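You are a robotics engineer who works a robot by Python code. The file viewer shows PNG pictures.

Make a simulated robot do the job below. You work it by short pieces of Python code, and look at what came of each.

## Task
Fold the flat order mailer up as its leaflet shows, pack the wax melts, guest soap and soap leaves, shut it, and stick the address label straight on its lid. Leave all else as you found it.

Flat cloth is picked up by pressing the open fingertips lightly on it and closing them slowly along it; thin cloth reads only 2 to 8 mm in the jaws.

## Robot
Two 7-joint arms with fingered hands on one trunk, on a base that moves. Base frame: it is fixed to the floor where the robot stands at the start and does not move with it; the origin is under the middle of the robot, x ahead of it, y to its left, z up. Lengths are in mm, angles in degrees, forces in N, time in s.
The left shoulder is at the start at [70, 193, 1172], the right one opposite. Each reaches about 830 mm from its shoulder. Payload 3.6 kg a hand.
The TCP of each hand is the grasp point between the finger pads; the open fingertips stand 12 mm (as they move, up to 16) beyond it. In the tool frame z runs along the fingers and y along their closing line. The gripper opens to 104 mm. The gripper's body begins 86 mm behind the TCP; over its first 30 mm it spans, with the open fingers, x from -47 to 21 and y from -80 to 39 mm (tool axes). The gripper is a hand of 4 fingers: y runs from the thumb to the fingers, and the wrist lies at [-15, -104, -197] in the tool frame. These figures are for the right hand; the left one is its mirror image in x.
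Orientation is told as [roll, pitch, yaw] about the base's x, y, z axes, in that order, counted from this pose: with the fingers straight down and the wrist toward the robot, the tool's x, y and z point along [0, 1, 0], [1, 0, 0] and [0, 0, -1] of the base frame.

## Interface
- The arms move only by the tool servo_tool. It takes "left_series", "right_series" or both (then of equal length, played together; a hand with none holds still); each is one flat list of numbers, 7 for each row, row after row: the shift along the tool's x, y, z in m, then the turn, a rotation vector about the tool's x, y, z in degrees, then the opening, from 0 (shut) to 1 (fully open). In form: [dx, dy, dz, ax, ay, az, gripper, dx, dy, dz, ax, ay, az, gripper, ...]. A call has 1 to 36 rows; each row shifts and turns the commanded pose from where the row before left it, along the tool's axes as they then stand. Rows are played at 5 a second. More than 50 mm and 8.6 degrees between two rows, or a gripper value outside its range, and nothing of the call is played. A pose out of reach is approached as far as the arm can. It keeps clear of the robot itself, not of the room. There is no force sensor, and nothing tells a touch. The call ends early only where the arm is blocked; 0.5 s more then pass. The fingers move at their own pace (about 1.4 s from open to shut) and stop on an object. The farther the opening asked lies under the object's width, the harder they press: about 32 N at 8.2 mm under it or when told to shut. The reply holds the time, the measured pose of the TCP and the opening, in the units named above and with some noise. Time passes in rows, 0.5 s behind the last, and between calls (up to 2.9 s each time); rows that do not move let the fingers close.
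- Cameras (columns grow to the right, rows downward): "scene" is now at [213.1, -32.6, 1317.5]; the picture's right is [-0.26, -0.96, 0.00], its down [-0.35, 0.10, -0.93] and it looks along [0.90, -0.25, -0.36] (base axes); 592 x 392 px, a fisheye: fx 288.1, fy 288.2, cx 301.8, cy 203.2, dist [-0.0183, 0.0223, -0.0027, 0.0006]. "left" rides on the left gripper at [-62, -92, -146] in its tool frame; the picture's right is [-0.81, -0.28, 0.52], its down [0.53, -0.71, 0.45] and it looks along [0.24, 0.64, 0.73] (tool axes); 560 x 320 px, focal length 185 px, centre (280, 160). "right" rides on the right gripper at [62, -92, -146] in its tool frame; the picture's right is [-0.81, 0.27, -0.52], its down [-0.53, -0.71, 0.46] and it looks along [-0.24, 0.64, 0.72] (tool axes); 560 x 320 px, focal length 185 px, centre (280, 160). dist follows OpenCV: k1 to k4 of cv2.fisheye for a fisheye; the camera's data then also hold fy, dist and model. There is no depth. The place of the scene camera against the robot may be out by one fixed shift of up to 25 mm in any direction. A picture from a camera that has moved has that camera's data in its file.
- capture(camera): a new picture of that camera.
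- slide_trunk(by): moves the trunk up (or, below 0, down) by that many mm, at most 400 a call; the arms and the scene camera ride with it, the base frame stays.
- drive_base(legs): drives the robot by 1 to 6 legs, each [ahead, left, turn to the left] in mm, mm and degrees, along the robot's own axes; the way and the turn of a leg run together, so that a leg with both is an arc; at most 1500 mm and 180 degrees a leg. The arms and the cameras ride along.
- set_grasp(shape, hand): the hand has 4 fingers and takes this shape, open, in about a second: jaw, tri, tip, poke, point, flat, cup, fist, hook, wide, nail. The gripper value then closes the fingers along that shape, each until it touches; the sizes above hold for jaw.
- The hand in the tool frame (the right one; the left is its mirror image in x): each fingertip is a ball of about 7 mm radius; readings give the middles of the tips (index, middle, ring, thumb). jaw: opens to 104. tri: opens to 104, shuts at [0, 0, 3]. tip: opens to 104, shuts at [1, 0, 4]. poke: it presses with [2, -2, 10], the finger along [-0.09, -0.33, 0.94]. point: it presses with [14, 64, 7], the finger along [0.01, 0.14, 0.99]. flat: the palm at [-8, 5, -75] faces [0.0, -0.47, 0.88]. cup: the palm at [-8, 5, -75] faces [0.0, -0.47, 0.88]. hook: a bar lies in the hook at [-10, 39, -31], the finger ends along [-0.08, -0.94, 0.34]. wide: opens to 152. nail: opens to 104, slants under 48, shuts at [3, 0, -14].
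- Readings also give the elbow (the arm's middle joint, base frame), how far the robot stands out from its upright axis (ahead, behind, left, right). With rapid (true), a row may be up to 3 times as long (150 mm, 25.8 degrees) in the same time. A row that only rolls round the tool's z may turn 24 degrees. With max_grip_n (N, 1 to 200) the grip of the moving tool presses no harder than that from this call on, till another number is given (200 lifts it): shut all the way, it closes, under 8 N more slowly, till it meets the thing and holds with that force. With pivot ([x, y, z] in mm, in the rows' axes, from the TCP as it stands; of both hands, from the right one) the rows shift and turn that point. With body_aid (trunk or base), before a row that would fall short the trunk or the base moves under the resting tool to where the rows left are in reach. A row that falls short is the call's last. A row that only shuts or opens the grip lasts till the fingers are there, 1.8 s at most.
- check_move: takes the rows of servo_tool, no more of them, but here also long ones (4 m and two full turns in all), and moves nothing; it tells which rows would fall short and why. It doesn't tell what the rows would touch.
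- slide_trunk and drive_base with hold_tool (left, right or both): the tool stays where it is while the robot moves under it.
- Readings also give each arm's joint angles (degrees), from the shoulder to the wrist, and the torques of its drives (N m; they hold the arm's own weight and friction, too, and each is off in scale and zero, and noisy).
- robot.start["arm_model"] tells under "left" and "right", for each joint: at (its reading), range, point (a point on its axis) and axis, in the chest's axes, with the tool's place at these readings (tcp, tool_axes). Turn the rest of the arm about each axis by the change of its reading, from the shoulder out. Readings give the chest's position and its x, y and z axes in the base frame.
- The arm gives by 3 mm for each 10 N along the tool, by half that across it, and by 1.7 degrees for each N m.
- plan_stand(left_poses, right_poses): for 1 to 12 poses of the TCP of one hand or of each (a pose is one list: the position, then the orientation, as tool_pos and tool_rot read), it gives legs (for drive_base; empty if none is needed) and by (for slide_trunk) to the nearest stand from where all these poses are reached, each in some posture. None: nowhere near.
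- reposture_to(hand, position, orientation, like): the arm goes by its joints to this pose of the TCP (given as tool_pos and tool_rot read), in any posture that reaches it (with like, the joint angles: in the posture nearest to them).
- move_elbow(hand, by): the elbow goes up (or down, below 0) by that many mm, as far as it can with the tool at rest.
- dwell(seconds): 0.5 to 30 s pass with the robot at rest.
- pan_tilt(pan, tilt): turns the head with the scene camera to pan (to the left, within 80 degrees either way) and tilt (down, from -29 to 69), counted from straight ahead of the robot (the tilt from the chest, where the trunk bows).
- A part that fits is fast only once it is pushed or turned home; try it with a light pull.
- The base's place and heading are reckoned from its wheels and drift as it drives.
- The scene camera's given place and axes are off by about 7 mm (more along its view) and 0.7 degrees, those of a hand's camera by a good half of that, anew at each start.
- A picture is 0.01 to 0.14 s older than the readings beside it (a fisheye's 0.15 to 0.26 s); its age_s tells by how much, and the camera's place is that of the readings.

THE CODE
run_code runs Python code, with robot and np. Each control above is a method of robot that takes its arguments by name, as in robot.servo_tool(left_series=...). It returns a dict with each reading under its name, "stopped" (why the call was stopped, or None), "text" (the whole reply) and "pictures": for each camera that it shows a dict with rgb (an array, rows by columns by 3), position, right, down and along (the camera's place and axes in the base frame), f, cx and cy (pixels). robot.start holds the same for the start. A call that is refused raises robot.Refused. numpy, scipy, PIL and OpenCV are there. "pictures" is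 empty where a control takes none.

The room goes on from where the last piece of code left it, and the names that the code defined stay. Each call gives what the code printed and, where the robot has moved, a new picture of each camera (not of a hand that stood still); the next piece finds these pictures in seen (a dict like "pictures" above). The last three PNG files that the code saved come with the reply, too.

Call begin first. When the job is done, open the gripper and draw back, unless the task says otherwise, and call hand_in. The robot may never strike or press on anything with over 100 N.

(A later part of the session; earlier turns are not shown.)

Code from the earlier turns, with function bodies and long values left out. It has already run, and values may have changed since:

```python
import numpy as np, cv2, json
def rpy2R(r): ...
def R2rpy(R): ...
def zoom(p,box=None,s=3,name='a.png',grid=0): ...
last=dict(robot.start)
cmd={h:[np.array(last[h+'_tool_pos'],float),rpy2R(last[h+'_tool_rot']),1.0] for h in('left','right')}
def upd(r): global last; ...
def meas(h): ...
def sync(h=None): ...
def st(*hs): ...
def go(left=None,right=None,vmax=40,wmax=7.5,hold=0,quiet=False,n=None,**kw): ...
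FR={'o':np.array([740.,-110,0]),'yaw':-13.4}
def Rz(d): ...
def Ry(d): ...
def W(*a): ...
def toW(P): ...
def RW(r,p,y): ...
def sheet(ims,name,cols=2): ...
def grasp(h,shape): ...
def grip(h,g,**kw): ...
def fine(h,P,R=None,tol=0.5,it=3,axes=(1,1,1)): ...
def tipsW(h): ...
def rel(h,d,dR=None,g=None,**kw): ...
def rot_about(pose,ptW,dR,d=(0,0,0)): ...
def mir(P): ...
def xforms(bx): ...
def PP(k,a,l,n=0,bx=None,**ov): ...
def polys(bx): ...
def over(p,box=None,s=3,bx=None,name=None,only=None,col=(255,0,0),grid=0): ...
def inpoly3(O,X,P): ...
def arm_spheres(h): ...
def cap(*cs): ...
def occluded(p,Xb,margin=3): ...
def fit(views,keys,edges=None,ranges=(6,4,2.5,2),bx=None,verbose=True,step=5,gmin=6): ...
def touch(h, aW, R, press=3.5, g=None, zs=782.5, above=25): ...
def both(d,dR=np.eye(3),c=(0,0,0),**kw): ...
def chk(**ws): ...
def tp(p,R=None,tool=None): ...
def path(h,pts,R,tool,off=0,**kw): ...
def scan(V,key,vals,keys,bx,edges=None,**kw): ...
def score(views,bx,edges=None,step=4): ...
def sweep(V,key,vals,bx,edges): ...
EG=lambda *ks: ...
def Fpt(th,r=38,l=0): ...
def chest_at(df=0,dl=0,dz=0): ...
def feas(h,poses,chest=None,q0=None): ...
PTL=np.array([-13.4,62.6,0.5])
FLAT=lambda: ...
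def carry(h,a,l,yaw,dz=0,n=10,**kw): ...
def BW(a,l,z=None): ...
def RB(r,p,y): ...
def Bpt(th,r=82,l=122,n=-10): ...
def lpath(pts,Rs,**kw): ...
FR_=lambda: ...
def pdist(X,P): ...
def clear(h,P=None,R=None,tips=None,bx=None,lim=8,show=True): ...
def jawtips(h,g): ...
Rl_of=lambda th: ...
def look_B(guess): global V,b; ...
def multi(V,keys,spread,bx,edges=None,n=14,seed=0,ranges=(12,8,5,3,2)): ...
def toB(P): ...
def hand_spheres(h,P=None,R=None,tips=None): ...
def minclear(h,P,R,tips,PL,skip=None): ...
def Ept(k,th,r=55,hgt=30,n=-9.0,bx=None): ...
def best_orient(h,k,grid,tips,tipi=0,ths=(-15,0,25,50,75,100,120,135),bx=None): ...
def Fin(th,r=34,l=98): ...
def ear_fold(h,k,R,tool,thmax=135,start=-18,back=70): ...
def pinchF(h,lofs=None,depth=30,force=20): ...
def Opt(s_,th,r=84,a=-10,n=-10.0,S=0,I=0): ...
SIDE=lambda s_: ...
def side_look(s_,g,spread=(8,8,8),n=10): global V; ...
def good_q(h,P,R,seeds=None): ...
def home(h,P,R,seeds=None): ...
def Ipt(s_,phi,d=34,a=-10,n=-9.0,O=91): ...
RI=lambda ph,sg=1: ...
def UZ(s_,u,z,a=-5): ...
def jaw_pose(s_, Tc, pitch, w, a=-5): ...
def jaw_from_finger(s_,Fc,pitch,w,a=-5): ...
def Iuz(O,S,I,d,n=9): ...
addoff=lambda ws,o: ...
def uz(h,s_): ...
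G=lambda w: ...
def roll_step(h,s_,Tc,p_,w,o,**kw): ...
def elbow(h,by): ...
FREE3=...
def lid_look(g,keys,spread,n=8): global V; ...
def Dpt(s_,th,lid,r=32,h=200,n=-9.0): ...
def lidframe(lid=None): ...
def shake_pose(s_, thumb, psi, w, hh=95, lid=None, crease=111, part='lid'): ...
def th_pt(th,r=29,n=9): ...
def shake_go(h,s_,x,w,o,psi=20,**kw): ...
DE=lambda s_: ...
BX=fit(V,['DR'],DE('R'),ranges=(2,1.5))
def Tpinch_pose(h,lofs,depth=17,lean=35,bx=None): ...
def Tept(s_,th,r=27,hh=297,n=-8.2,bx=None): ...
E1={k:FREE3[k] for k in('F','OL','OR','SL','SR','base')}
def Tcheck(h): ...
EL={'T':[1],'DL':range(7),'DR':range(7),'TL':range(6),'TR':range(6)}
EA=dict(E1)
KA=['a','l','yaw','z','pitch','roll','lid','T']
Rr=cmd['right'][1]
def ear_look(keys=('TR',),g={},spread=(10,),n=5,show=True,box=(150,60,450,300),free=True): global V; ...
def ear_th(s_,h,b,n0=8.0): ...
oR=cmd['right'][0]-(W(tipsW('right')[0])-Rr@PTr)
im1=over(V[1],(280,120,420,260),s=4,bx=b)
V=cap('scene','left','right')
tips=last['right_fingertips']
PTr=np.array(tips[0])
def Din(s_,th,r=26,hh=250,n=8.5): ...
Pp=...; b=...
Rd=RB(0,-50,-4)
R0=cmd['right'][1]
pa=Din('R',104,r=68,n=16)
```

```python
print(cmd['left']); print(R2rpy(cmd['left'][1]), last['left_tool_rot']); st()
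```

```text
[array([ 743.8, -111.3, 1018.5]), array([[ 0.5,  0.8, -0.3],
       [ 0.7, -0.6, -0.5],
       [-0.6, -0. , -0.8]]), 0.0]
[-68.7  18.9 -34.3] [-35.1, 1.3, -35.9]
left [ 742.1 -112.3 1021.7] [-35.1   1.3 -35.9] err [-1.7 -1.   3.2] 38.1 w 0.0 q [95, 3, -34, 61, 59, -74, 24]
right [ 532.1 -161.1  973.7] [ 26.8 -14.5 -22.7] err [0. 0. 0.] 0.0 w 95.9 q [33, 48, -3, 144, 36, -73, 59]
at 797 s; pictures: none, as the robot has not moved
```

```python
R0=np.array([[0,1,0],[1,0,0],[0,0,-1.]])
sync('right'); st()
Rd=RB(0,-50,-4); pa=Din('R',104,r=62,n=16)
print(toB(pa),toB(tipsW('right')[0]))
way=[(W(BW(25,-175,975))-cmd['right'][1]@PTr,cmd['right'][1],None),(W(BW(15,-150,965))-Rd@PTr,Rd,None),(W(pa)-Rd@PTr,Rd,None),(W(Din('R',104,r=28,n=16))-Rd@PTr,Rd,None)]
print(feas('right',[w[:2] for w in way]))
for w in way: clear('right',w[0],w[1],lim=15)
chk(right=way)
```

```text
left [ 742.1 -112.3 1021.7] [-35.1   1.3 -35.9] err [-1.7 -1.   3.2] 0.4 w 0.0 q [95, 3, -34, 61, 59, -74, 24]
right [ 532.1 -161.1  973.7] [ 26.8 -14.5 -22.7] err [0. 0. 0.] 0.0 w 95.9 q [33, 48, -3, 144, 36, -73, 59]
[ 32.2 -78.5 175.1] [ -10.8 -163.2  213. ]
[(0.0, [33, 48, -3, 135, 37, -66, 54]), (0.0, [29, 26, -36, 129, -55, -70, 65]), (0.0, [37, 14, -42, 118, -60, -71, 64]), (0.0, [40, 16, -39, 114, -56, -68, 65])]
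right {}
right {}
right {}
right {'DR': (2, [12, 65, -18])}
every row is in reach
at 797 s; pictures: scene
```

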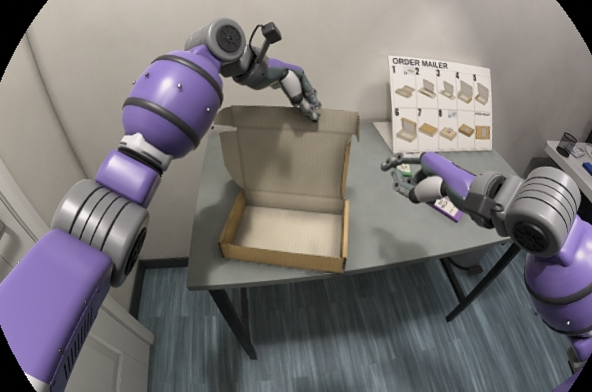

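```python
go(right=[way[0],way[1],(W(BW(16,-85,960))-Rd@PTr,Rd,None),way[2]],vmax=20,hold=1)
PTr=np.array(last['right_fingertips'][0]); Pp=W(pa)-Rd@PTr
fine('right',Pp,Rd); oR=cmd['right'][0]-Pp; print(oR); clear('right')
path('right',[Din('R',104,r=28,n=16)],Rd,PTr,off=oR,vmax=8,hold=1)
path('right',[Din('R',th,r=28,n=9) for th in (100,92,86,80)],Rd,PTr,off=oR,vmax=4,hold=2)
V=cap('scene','left','right'); b=dict(BX); b['DR']=82
b=fit(V,KA,{k:v for k,v in EA.items() if k!='DR'},bx=b); b['DR']=sweep(V,'DR',np.arange(70,104,2.),b,DE('R')); b=fit(V,['DR'],DE('R'),bx=b,ranges=(3,2)); BX.update(b)
im1=over(V[1],(280,140,420,280),s=4,bx=b)
path('right',[Din('R',104,r=28,n=16),Din('R',104,r=66,n=16)],Rd,PTr,off=oR,vmax=6,hold=3)
V=cap('scene','left','right')
b=fit(V,KA,{k:v for k,v in EA.items() if k!='DR'},bx=b); b['DR']=sweep(V,'DR',np.arange(80,108,2.),b,DE('R')); b=fit(V,['DR'],DE('R'),bx=b,ranges=(3,2)); BX.update(b)
sheet([im1,over(V[1],(280,140,420,280),s=4,bx=b),over(V[2],(200,40,340,180),s=4,bx=b),over(V[0],(310,110,380,180),s=8,bx=b)],'a.png')
```

```text
right [ 627.7 -109.1  909.9] [ -0.4 -50.1 -32.1] err [-0.2 -0.7  0.4] 0.3 w 95.9 q [34, 12, -39, 118, -61, -68, 62]
[ 1.   0.6 -1. ]
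right {}
{'a': -72.7, 'l': 45.5, 'yaw': -14.4, 'z': 3.4, 'pitch': 1.9, 'roll': -0.4, 'lid': 1.9, 'T': -2.4} n [155, 63, 64] med 0.28
DR 86.0 830 2nd 528
{'DR': 83.8} n [0, 15, 12] med 0.55
{'a': -70.5, 'l': 45.3, 'yaw': -14.6, 'z': 3.0, 'pitch': 1.0, 'roll': -0.4, 'lid': 2.2, 'T': -4.1} n [167, 49, 129] med 0.26
DR 92.0 1684 2nd 1013
{'DR': 91.6} n [12, 25, 14] med 0.67
at 809 s; pictures: scene, right, a.png
```

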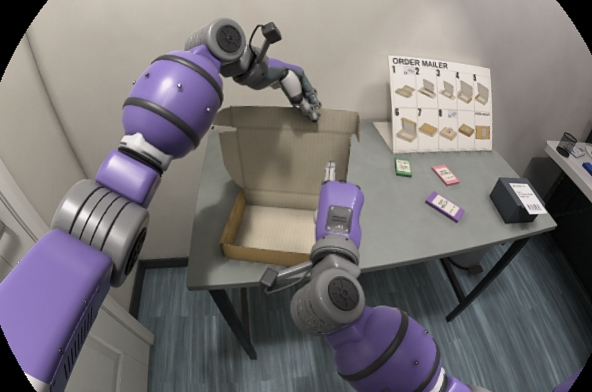

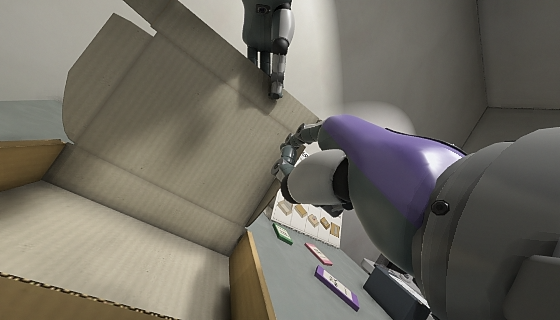

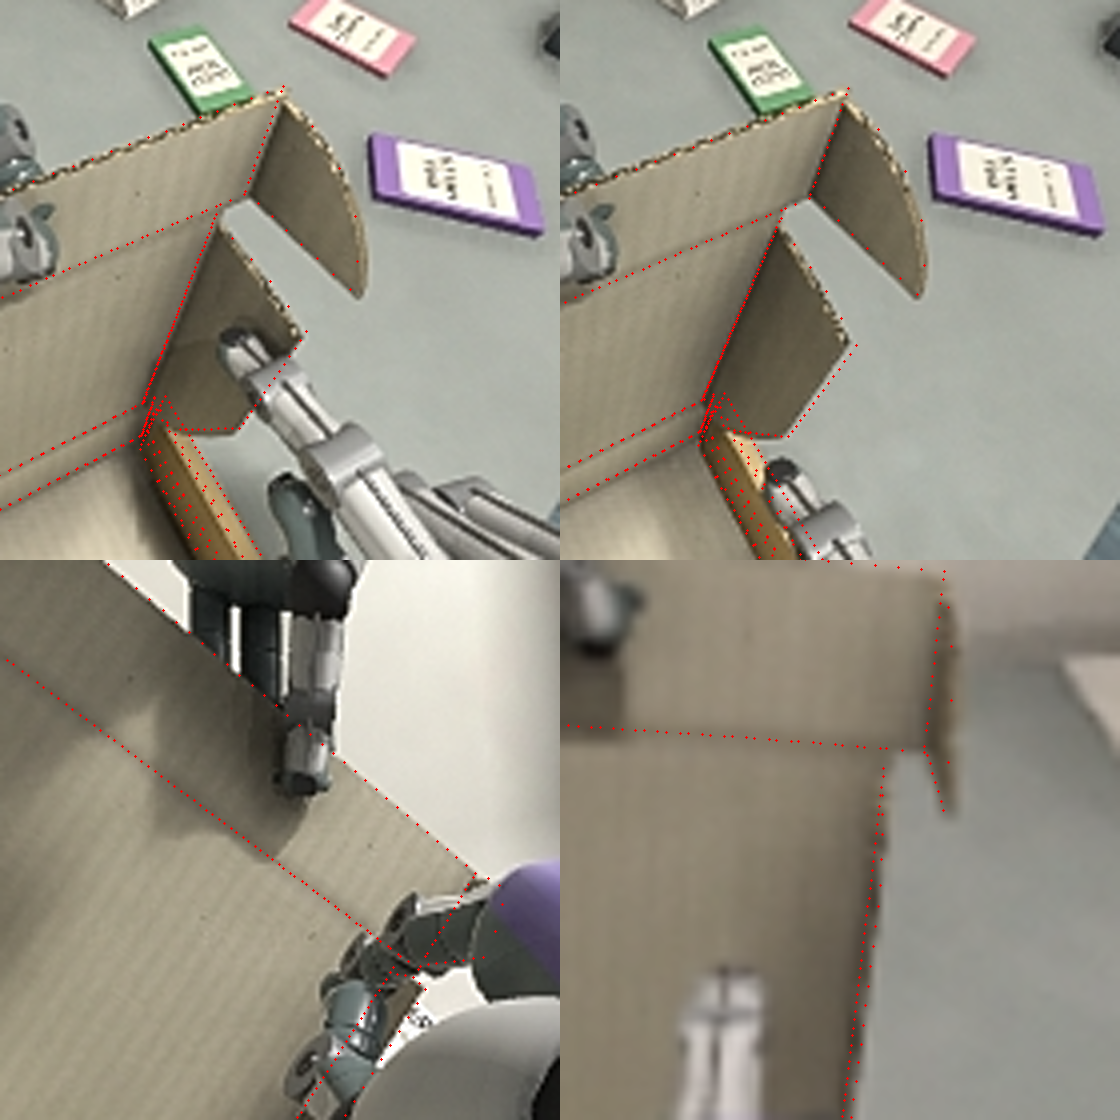

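```python
Rr=RW(25,-15,0)
way=[(W(BW(16,-85,960))-Rd@PTr,Rd,None),(W(BW(15,-170,970))-Rd@PTr,Rd,None),(W(-20,-200,1020)-Rr@PTr,Rr,None)]
if chk(right=way): go(right=way,vmax=25)
c=np.array([BX['a'],BX['l'],0]); tgt=(-42,72,20); d=np.array([tgt[0]-BX['a'],tgt[1]-BX['l'],0]); dy=tgt[2]-BX['yaw']
wl=[(*rot_about(cmd['left'],c,Rz(dy*t),d*t),None) for t in np.linspace(0,1,9)[1:]]
print(feas('left',[w[:2] for w in wl[::2]+wl[-1:]]))
if chk(left=wl):
    carry('left',*tgt,n=16,vmax=6,wmax=2.5)
    grip('left',0.3,hold=2)
    rel('left',(0,0,50),vmax=12,hold=1)
    V=cap('scene','left','right'); b=dict(BX); b.update(z=0,pitch=0,roll=0,T=-3,lid=4)
    b=multi(V,['a','l','yaw'],[10,10,4],b,E1,n=10); b=multi(V,['lid','T'],[3,5],b,EL,n=5); BX.update(b)
    over(V[0],(150,60,450,300),s=3,name='a.png',bx=b); sheet([over(V[1],s=2,bx=b),over(V[2],s=2,bx=b)],'b.png',cols=1)
```

```text
every row is in reach
right [ 617.4 -285.9  998. ] [ 24.7 -14.9 -12.4] err [ 1.1 -0.3 -0.3] 0.3 w 95.9 q [55, 62, -14, 108, 71, -54, 28]
[(0.0, [94, 4, -34, 63, 56, -73, 28]), (0.0, [92, 7, -34, 67, 50, -73, 37]), (0.0, [91, 8, -34, 71, 44, -73, 46]), (0.0, [90, 10, -34, 74, 37, -74, 54]), (0.0, [89, 10, -34, 76, 34, -75, 58])]
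every row is in reach
left [ 809.6  -41.8 1020.7] [-34.7   1.3  -1.3] err [ 0.5 -0.   2.2] 0.2 w 0.0 q [90, 11, -35, 75, 35, -75, 59]
score 8834
{'a': -36.5, 'l': 74.1, 'yaw': 20.6} n [131, 24, 141] med 0.26
score 9688
{'lid': 2.0, 'T': -3.3} n [155, 78, 117] med 0.29
at 821 s; pictures: scene, right, left, a.png, b.png
```

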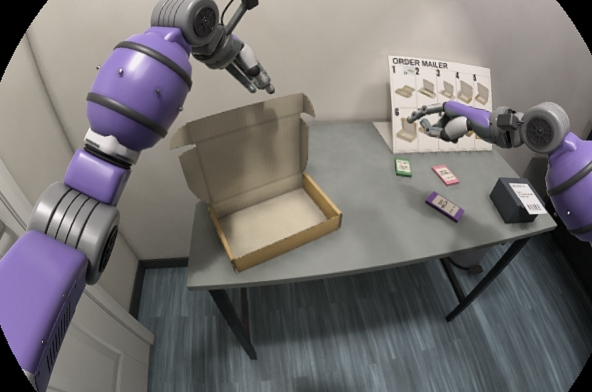

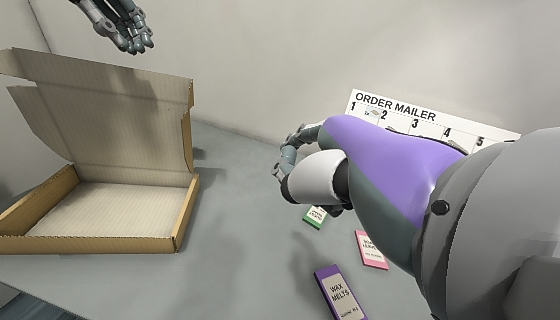

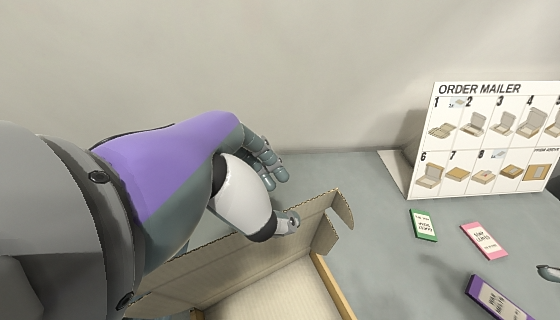

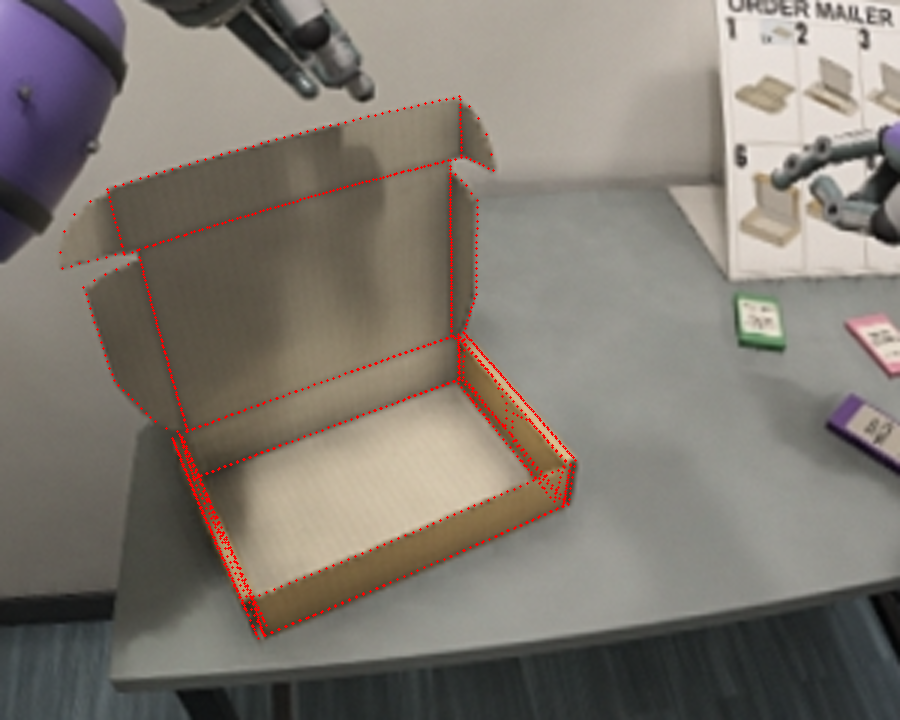

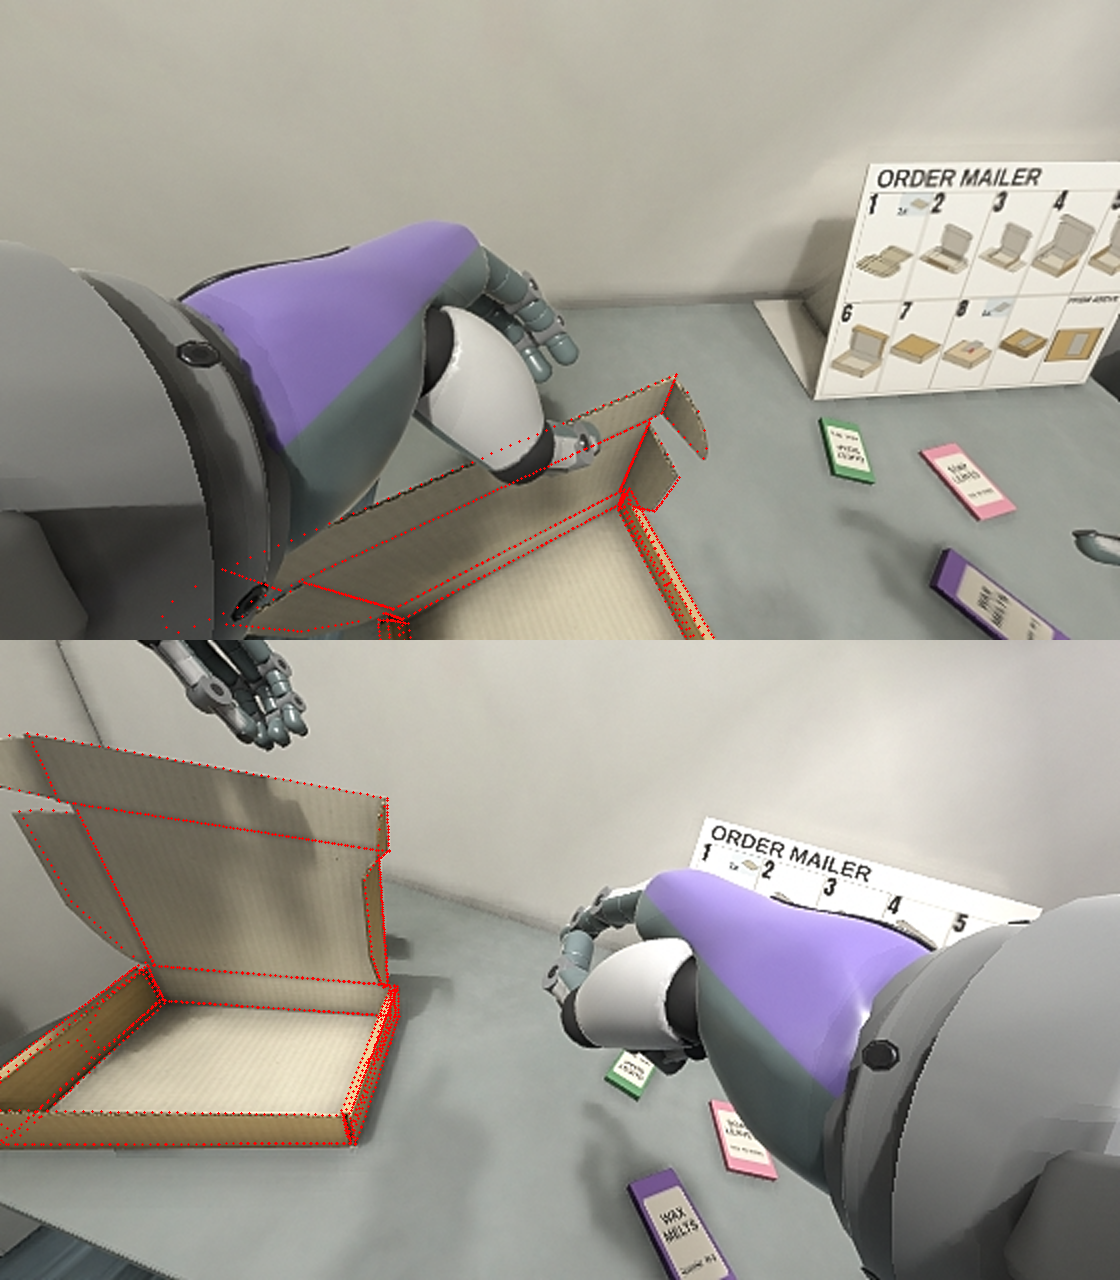

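```python
Rp=RB(0,-40,-88)
s0=Dpt('L',0,2,n=-20); s1=s0+Rz(BX['yaw'])@np.array([0,50,0])
wl=[(W(BW(20,60,1100)),RB(-30,0,-20),None),tp(BW(30,260,1080),RB(-15,-15,-55),PTL),tp(BW(40,240,930),RB(0,-30,-80),PTL)]
w2=[tp(s1,Rp,PTL),tp(s0,Rp,PTL)]+[tp(Dpt('L',th,20),Rp,PTL) for th in (0,40,76)]
print(feas('left',[w[:2] for w in wl+w2]))
assert chk(left=wl+w2)
go(left=wl,vmax=28); print(last['stands out'],last['left_elbow'] if 'left_elbow' in last else list(last))
grasp('left','point')
grasp('right','jaw'); 
wr=[(W(BW(-40,-60,960)),RB(0,0,0),0.3),(W(BW(-10,50,900)),RB(0,0,0),0.3),(W(BW(10,65,830)),RB(0,0,0),0.3)]
print(feas('right',[w[:2] for w in wr]))
for w in wr: clear('right',w[0],w[1],jawtips('right',0.3),lim=15)
assert chk(right=wr)
go(right=wr,vmax=25,hold=2); st()
```

```text
[(0.0, [90, 24, -28, 99, 51, -94, 54]), (0.0, [63, 40, 17, 103, 80, -103, -11]), (0.0, [51, 28, 20, 82, 84, -92, -65]), (0.1, [79, 25, 13, 27, 81, -93, -99]), (0.0, [78, 20, 12, 32, 80, -89, -95]), (0.0, [66, 18, 15, 54, 82, -90, -85]), (0.0, [60, 17, 16, 62, 82, -90, -82]), (0.0, [57, 15, 16, 67, 82, -89, -80])]
every row is in reach
left [721.3 283.7 902.5] [ -0.1 -30.  -71.9] err [ 0.6 -0.6  3.4] 0.1 w 33.2 q [48, 39, 8, 82, 96, -81, -65]
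[636.0, 260.0, 538.0, 540.0] [397.1, 457.7, 950.5]
[(0.0, [86, 27, -47, 99, 44, -86, 29]), (0.0, [84, 12, -56, 91, 31, -83, 37]), (0.0, [80, 8, -60, 80, 26, -72, 37])]
right {}
right {}
right {'lid': (14, [-29, 47, -35])}
every row is in reach
right [719.   49.5 828.8] [0.  0.1 8.1] err [-1.1 -1.4 -1.2] 0.1 w 31.2 q [81, 9, -61, 81, 27, -72, 38]
left [721.3 284.  902.3] [ -0.1 -29.9 -71.9] err [ 0.6 -0.3  3.2] 0.2 w 95.9 q [48, 39, 8, 82, 96, -81, -64]
right [719.   49.5 828.8] [0.  0.1 8.1] err [-1.1 -1.4 -1.2] 0.1 w 31.2 q [81, 9, -61, 81, 27, -72, 38]
at 832 s; pictures: scene, right, left
```

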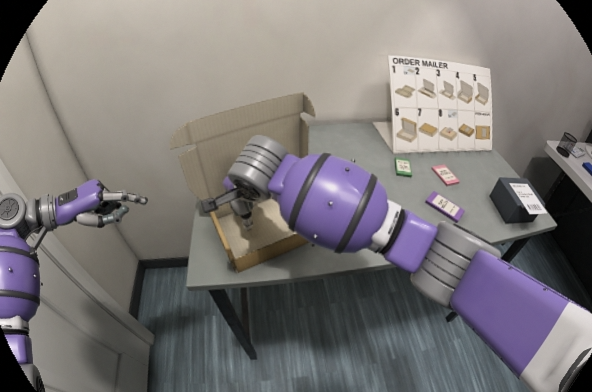

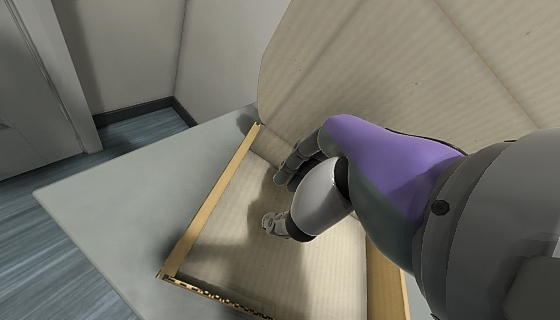

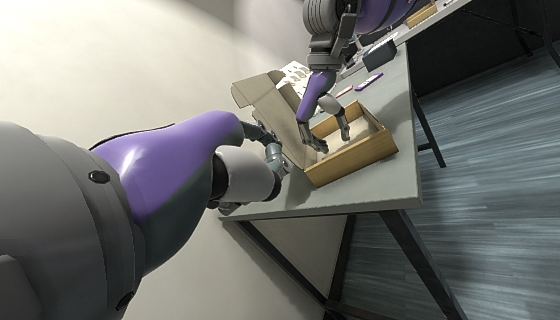

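```python
go(right=(W(BW(18,68,812)),RB(0,0,0),0.3),vmax=12,hold=1,quiet=True)
touch('right',BW(23,68)[:2],RB(0,0,0),9,above=12); print(toB(tipsW('right')))
go(left=w2[0],vmax=20,hold=1); fine('left',w2[0][0],Rp,tol=0.8); offL=cmd['left'][0]-meas('left')[0]; print(offL,last['left_fingertips'])
path('left',[s0,Dpt('L',0,8,n=-14),Dpt('L',0,14),Dpt('L',5,19)]+[Dpt('L',th,20) for th in(12,20,28,36,44)],Rp,PTL,offL,vmax=5,hold=2)
b=lid_look(dict(lid=19,DL=38),['lid','DL'],[4,20]); print(toB(tipsW('left')[0]))
ims=[over(V[1],(160,20,360,220),3,b)]
path('left',[Dpt('L',th,20) for th in(52,60,68,76)],Rp,PTL,offL,vmax=5,hold=2)
b=lid_look(dict(lid=19,DL=70),['lid','DL'],[4,20]); print(toB(tipsW('left')[0]))
ims+=[over(V[1],(160,20,360,220),3,b)]; sheet(ims,'a.png')
```

```text
right touch [-36.2 147.2 793.8] tips z [789.9 790.7 793.7 791.2]
[[47.9 74.   7.6]
 [48.7 57.2  8.4]
 [49.7 41.4 11.4]
 [ 2.3 66.9  8.9]]
left [798.2 240.5 864.7] [ -0.1 -40.1 -79.9] err [ 0.3 -0.1  1.2] 0.2 w 95.9 q [79, 29, -1, 27, 96, -90, -98]
[ 0.1 -1.4 -2.1] [[-13.0, 62.0, 0.1], [8.1, -6.0, -58.8], [24.9, -9.0, -63.5], [-17.2, 31.1, -27.5]]
score 8134
{'lid': 22.5, 'DL': 46.4} n [122, 101, 19] med 0.52
box [-35.7, 75.7, 20.5]
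[ 44.9 136.2 114.9]
score 7399
{'lid': 18.2, 'DL': 82.0} n [106, 95, 24] med 0.46
box [-33.1, 75.0, 20.2]
[ 30.2 124.7 109.8]
at 849 s; pictures: scene, right, left, a.png
```

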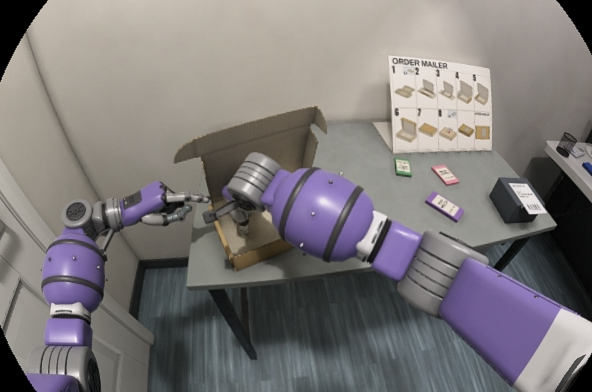

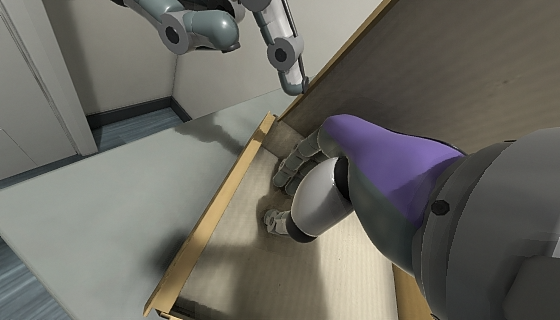

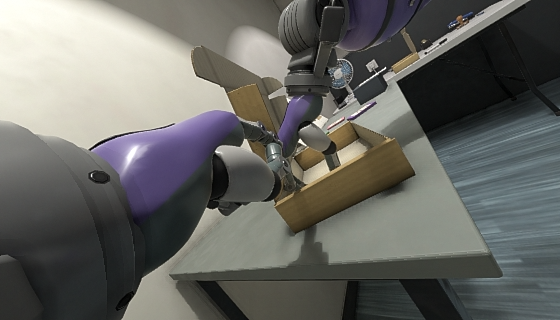

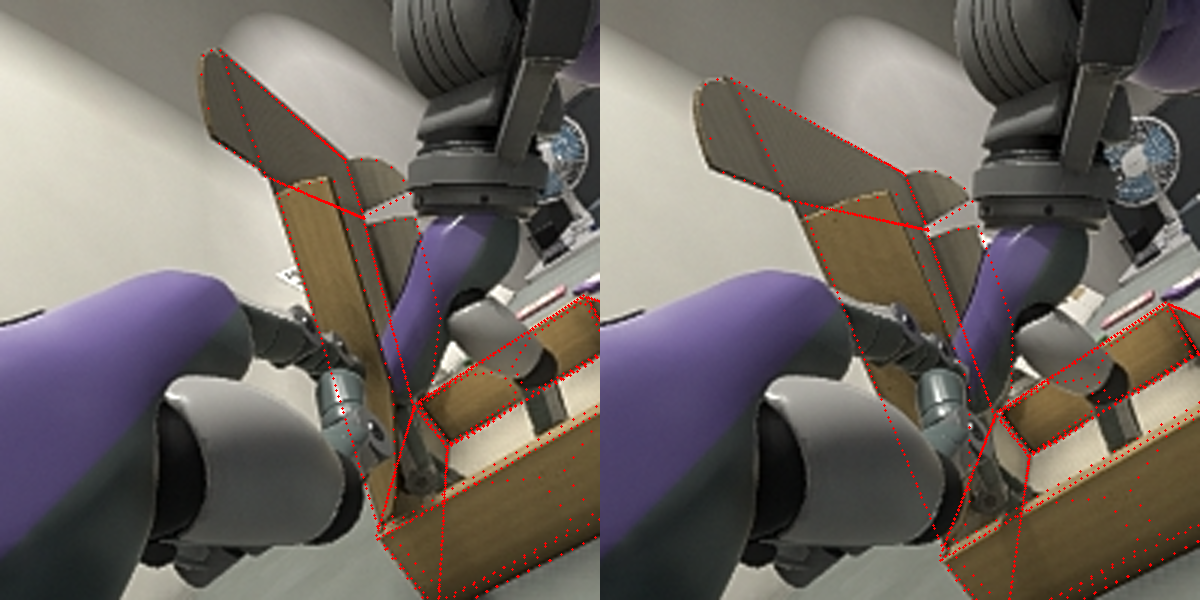

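```python
BX.update(a=b['a'],l=b['l'],yaw=b['yaw'])
path('left',[Dpt('L',th,18,r=30) for th in(84,90,95)],Rp,PTL,offL,vmax=5,hold=2)
V=cap('scene','left','right'); im0=zoom(V[2],(180,0,380,200),3,None)
path('left',[Dpt('L',th,16,r=31) for th in(85,70,55,40)]+[Dpt('L',40,14,r=31)+Rz(BX['yaw'])@np.array([0,35,0])],Rp,PTL,offL,vmax=7,hold=2)
rel('right',(0,0,18),vmax=8)
go(right=[(W(BW(-12,60,812)),RB(0,0,0),0.3),(W(BW(-12,-20,815)),RB(0,0,0),0.6)],vmax=15,hold=3,quiet=True)
V=cap('scene','left','right')
BX.update(lid=12,DL=57)
BX=multi(V,['a','l','yaw','lid','DL'],[3,3,1.5,6,12],BX,FREE3,n=10,ranges=(8,5,3,2))
sheet([im0,over(V[1],(190,20,390,220),3)],'a.png')
```

```text
score 17126
{'a': -33.7, 'l': 74.5, 'yaw': 20.1, 'lid': 6.3, 'DL': 62.1} n [209, 241, 106] med 0.27
at 857 s; pictures: scene, right, left, a.png
```

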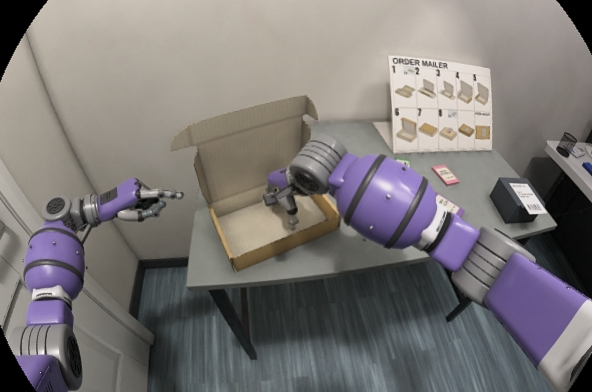

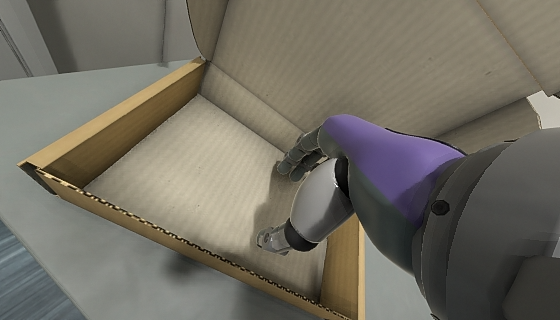

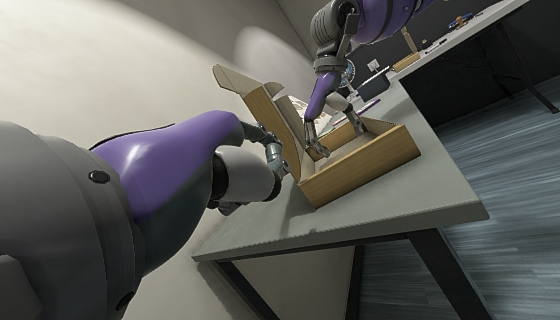

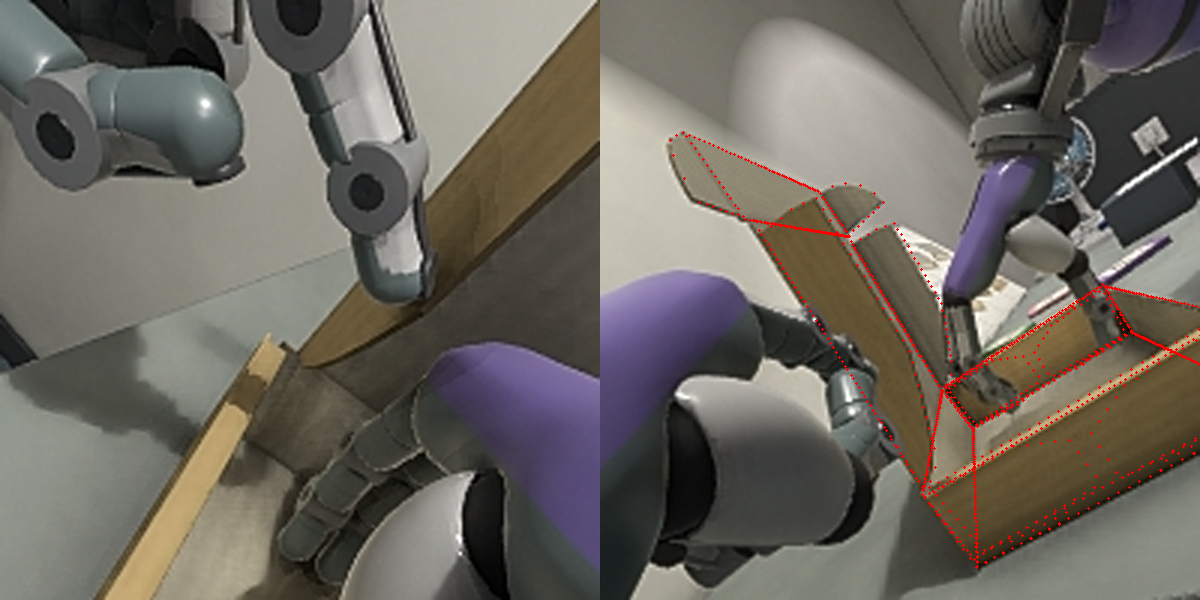

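```python
touch('right',BW(-12,-20)[:2],RB(0,0,0),8,above=15)
wj=26
Pa,Ra=shake_pose('L',(24,-100),20,wj)
seq=[(24,-45),(24,-24),(26.5,-16),(28.5,-9),(29.3,-1),(29,7)]
way=[(*shake_pose('L',x,20,wj),None) for x in seq]
print(toW(Pa),R2rpy(Ra)); print(feas('left',[(Pa,Ra)]+[w[:2] for w in way[::2]]))
pre=(W(toW(cmd['left'][0])+Rz(BX['yaw'])@np.array([0,45,25])),cmd['left'][1],None)
assert chk(left=[pre,(Pa+np.array([0,0,15]),Ra,None)]+way+[(*shake_pose('L',(26,18),20,wj),None)])
go(left=[pre,(Pa+np.array([0,0,15]),Ra,None)],vmax=25)
grasp('left','jaw'); grip('left',G(wj),hold=2,max_grip_n=200); print(last['left_gripper_width'],last['left_fingertips'])
go(left=way[0],vmax=15,hold=1,quiet=True); fine('left',way[0][0],way[0][1],tol=0.7); offL=cmd['left'][0]-meas('left')[0]; st()
```

```text
right touch [-36.1  49.6 792.4] tips z [788.9 789.1 793.2 789.5]
[-37.4 292.9 923.9] [-88.9  -3.1 -12.3]
[(0.0, [54, 25, 7, 62, 109, -69, -2]), (0.0, [56, 20, 3, 63, 106, -64, 0]), (0.0, [56, 18, 2, 64, 104, -61, 0]), (0.0, [56, 16, 1, 64, 103, -59, 1])]
every row is in reach
left [764.5 196.6 940. ] [-89.1  -2.9 -12.3] err [-1.  -2.4  1.1] 0.3 w 0.0 q [54, 25, 8, 65, 108, -68, 2]
26.8 [[-6.9, 21.3, 3.6], [11.6, 20.9, 2.8], [26.5, 20.7, -0.5], [-0.9, -20.6, 3.0]]
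left [771.7 144.6 924.2] [-88.6  -3.3 -12.3] err [-1.1 -2.3  2.6] 0.1 w 26.8 q [55, 20, 4, 64, 104, -64, 0]
right [717.7 -36.7 794.1] [ 0.3 -0.6  7.7] err [3.  0.5 8.6] 0.2 w 64.4 q [76, 19, -58, 81, 31, -63, 31]
at 871 s; pictures: scene, right, left
```

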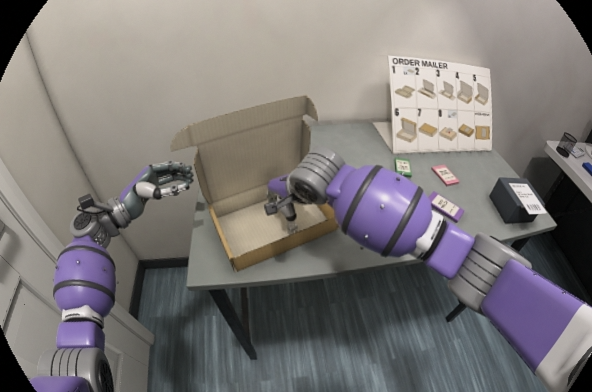

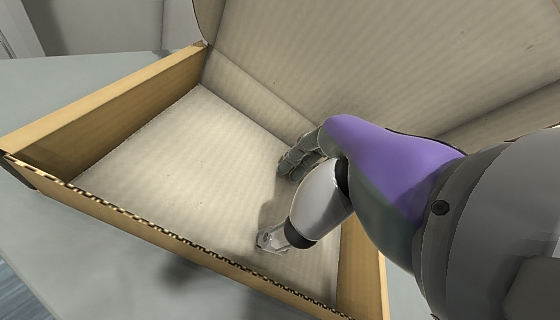

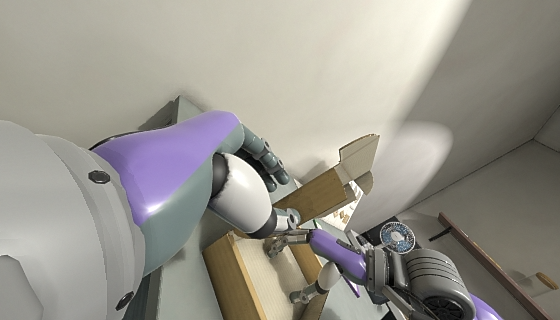

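```python
go(left=addoff(way[1:],offL),vmax=4,hold=2,quiet=True)
shake_go('left','L',(25.0,14),21,offL); print(last['left_fingertips'])
V=cap('scene','left','right'); b=dict(BX); b['lid']=sweep(V,'lid',np.arange(-10,20,1.),BX,EG('T','TL','TR','DR')); b['DL']=sweep(V,'DL',np.arange(100,160,2.),b,DE('L'))
ims=[over(V[0],(150,90,350,250),3,b),over(V[2],(120,0,320,160),3,b)]
upd(robot.dwell(seconds=1.5))
shake_go('left','L',(29,0),26,offL)
P,R=shake_pose('L',(29,-45),20,26); go(left=(P+offL,R,None),vmax=7,hold=3,quiet=True)
V=cap('scene','left','right'); b['lid']=sweep(V,'lid',np.arange(-10,20,1.),BX,EG('T','TL','TR','DR')); b['DL']=sweep(V,'DL',np.arange(60,130,2.),b,DE('L'))
BX=fit(V,['a','l','yaw','lid','DL'],FREE3,bx=b)
ims+=[over(V[0],(150,90,350,250),3),over(V[1],(230,110,430,270),3)]; sheet(ims,'a.png')
```

```text
[[-5.7, 14.3, 3.8], [11.2, 16.8, 2.6], [27.3, 14.2, -0.9], [0.0, -15.0, 1.7]]
lid 6.0 6201 2nd -1085
DL 136.0 645 2nd 203
lid 6.0 6332 2nd -1245
DL 88.0 905 2nd 506
{'a': -34.1, 'l': 73.7, 'yaw': 19.7, 'lid': 5.5, 'DL': 83.7} n [213, 152, 75] med 0.26
at 883 s; pictures: scene, right, left, a.png
```

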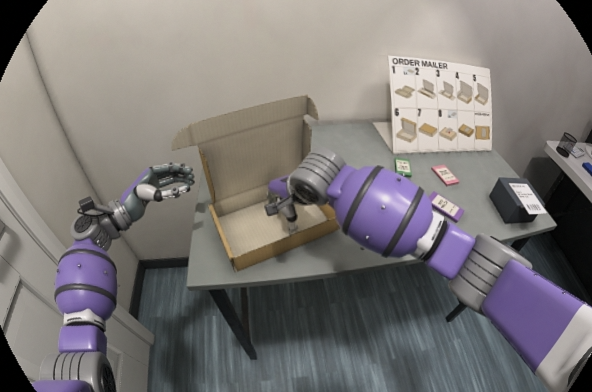

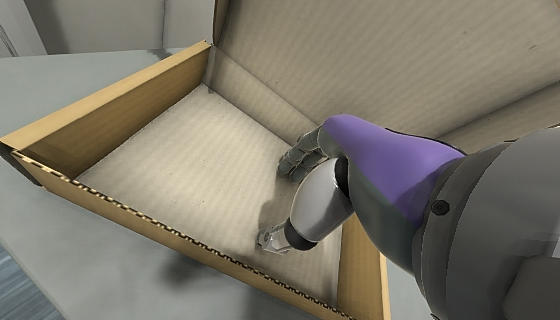

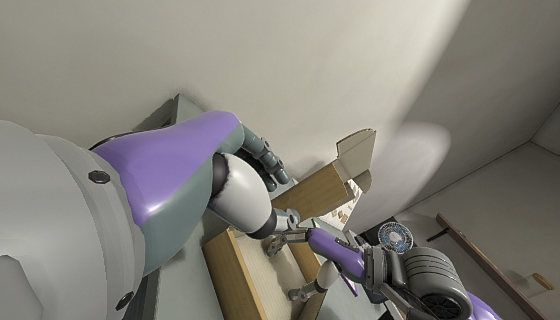

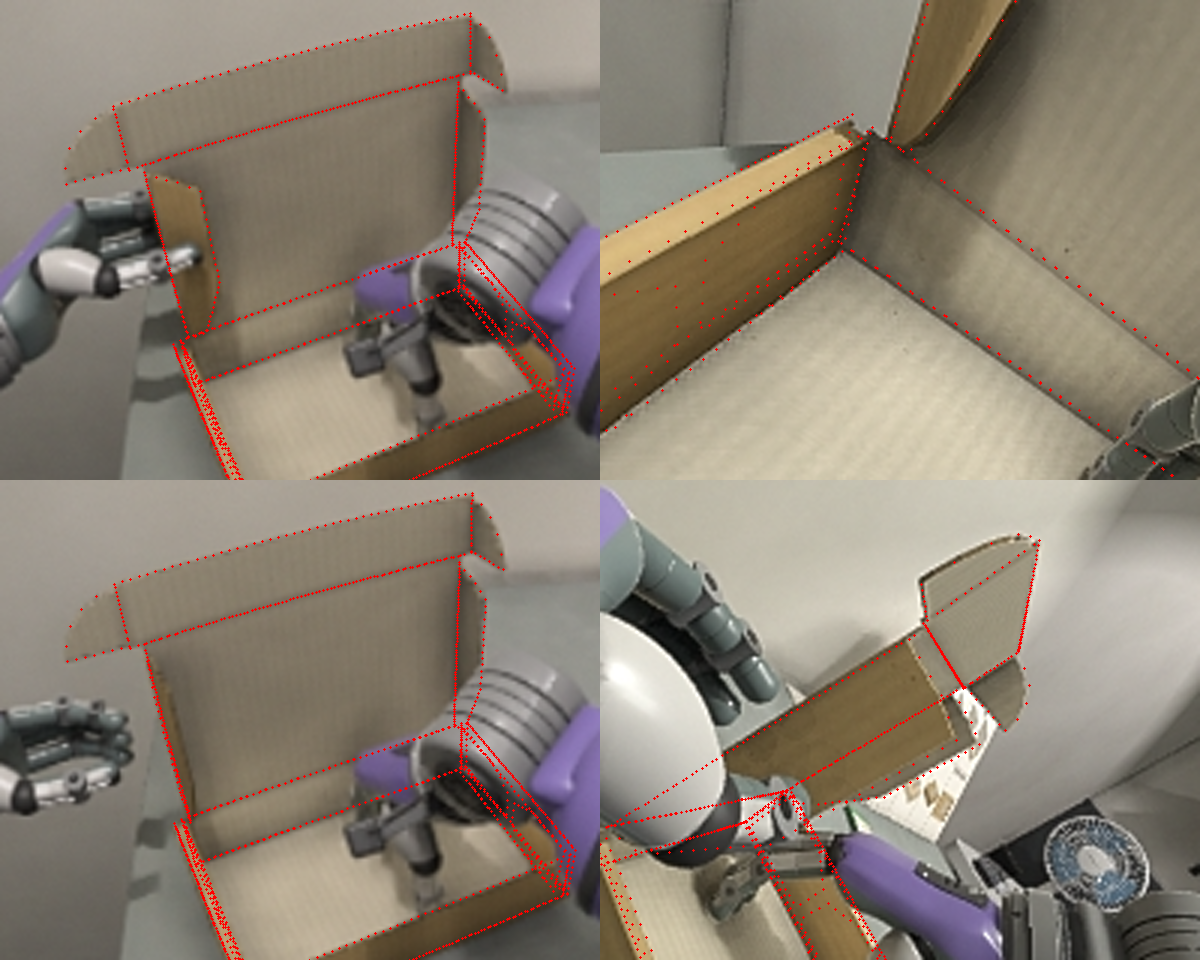

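```python
ims=[]
for th in (88,96):
    b=dict(BX,DL=th)
    ims+=[over(V[0],(185,130,235,215),6,b,only=['DL']),over(V[1],(270,140,370,225),6,b,only=['DL']),over(V[2],(190,0,260,60),8,b,only=['DL'])]
sheet(ims,'a.png',cols=3)
for th in range(84,104,2): print(th,round(score(V,dict(BX,DL=th),{'DL':[2,3,4,5,6]})),end='; ')
```

```text
84 1337; 86 1329; 88 1196; 90 910; 92 643; 94 443; 96 361; 98 623; 100 712; 102 772;
at 883 s; pictures: a.png
```

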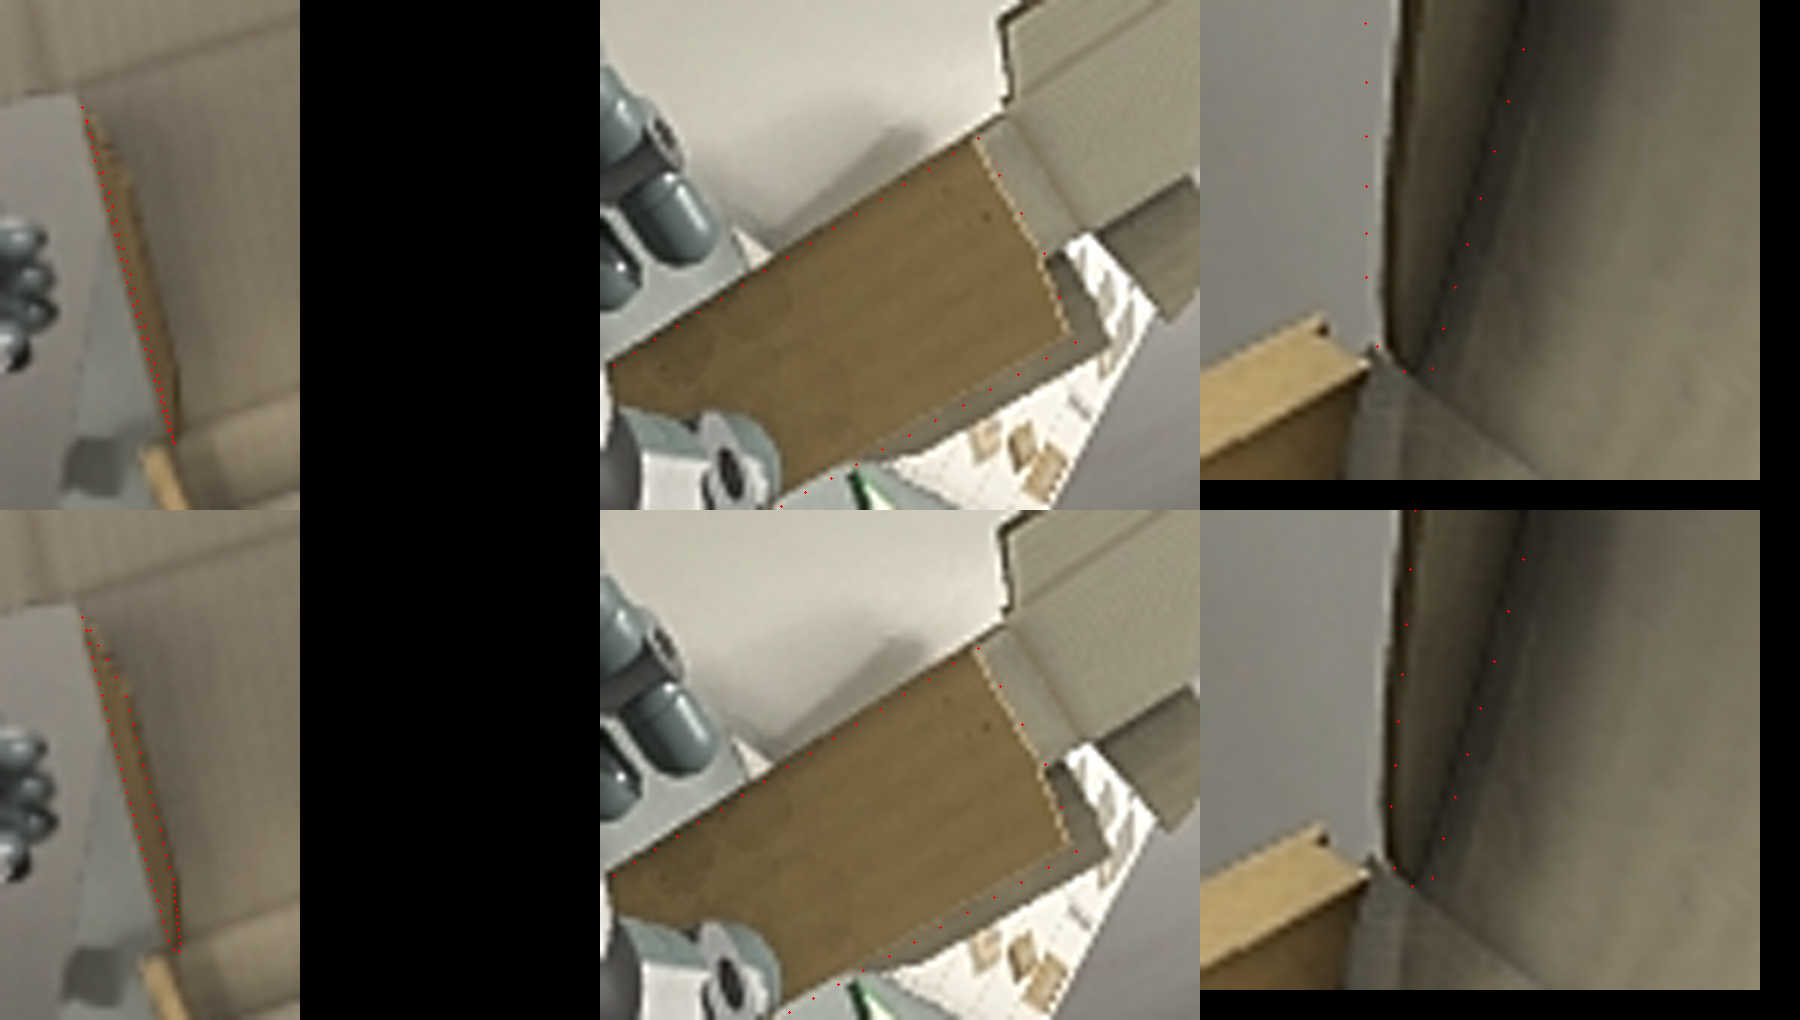

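```python
BX['DL']=96
def Tpinch_pose(h,lofs,depth=17,lean=35,bx=None,pre=6.2):
    sg=-1 if h=='left' else 1
    b=BX if bx is None else bx
    tilt=b['B']+b['lid']+b['T']-90
    R=Rz(FR['yaw'])@Rz(b['yaw'])@Ry(-tilt)@rpy2R([sg*lean,0,0])@Rz(-sg*pre)
    c=PP('T',330-depth,lofs,0,bx=b)
    return W(c)-R@np.array([0,0.5,3.0]),R
rel('right',(0,0,15),vmax=8)
P,R=Tpinch_pose('right',40)
Rl=RB(-35,-5,-12)
p0=toW(cmd['right'][0])
wr=[(W(p0+(0,0,120)),cmd['right'][1],0.4),(W(BW(0,0,1070)),R,0.4)]
wl=[(cmd['left'][0]+Rz(FR['yaw']+BX['yaw'])@np.array([0,45,40.]),cmd['left'][1],None),(W(BW(85,230,1040))-Rl@PTL,Rl,None)]
print(feas('right',[w[:2] for w in wr]+[(P,R)]),feas('left',[w[:2] for w in wl]+[tp(Tept('L',th),Rl,PTL)[:2] for th in(0,130)]))
assert chk(left=wl,right=wr)
go(left=wl,right=wr,vmax=28,hold=1)
if last['left_joint angles'][1]>60: elbow('left',-120)
grasp('left','point')
V=cap('scene','left','right')
BX=fit(V,['a','l','yaw','lid','T'],EA)
sheet([over(V[0],(120,60,420,300),s=2),over(V[1],(260,60,560,300),s=2),over(V[2],(0,60,300,300),s=2)],'a.png',cols=3)
```

```text
[(0.0, [87, 20, -53, 92, 38, -80, 32]), (0.0, [92, 18, -31, 81, 69, -81, 26]), (0.0, [96, 6, -35, 57, 65, -70, 15])] [(0.0, [53, 25, 8, 70, 106, -67, 7]), (0.0, [55, 43, 4, 114, 61, -82, 41]), (0.0, [57, 34, -8, 114, 47, -79, 46]), (0.0, [57, 30, -13, 120, 41, -83, 52])]
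every row is in reach
left [ 715.8  233.7 1027.5] [-35.4  -5.1  -4.4] err [-0.4 -5.7  0.2] 0.5 w 27.9 q [55, 55, -5, 115, 67, -71, 48]
right [ 721.3  -16.7 1070.9] [34.9 -2.8 12.2] err [-0.3 -0.9  0.9] 0.2 w 43.4 q [93, 19, -34, 81, 71, -80, 27]
{'a': -34.4, 'l': 74.1, 'yaw': 19.7, 'lid': 5.3, 'T': -1.9} n [256, 260, 164] med 0.27
at 889 s; pictures: scene, right, left, a.png
```

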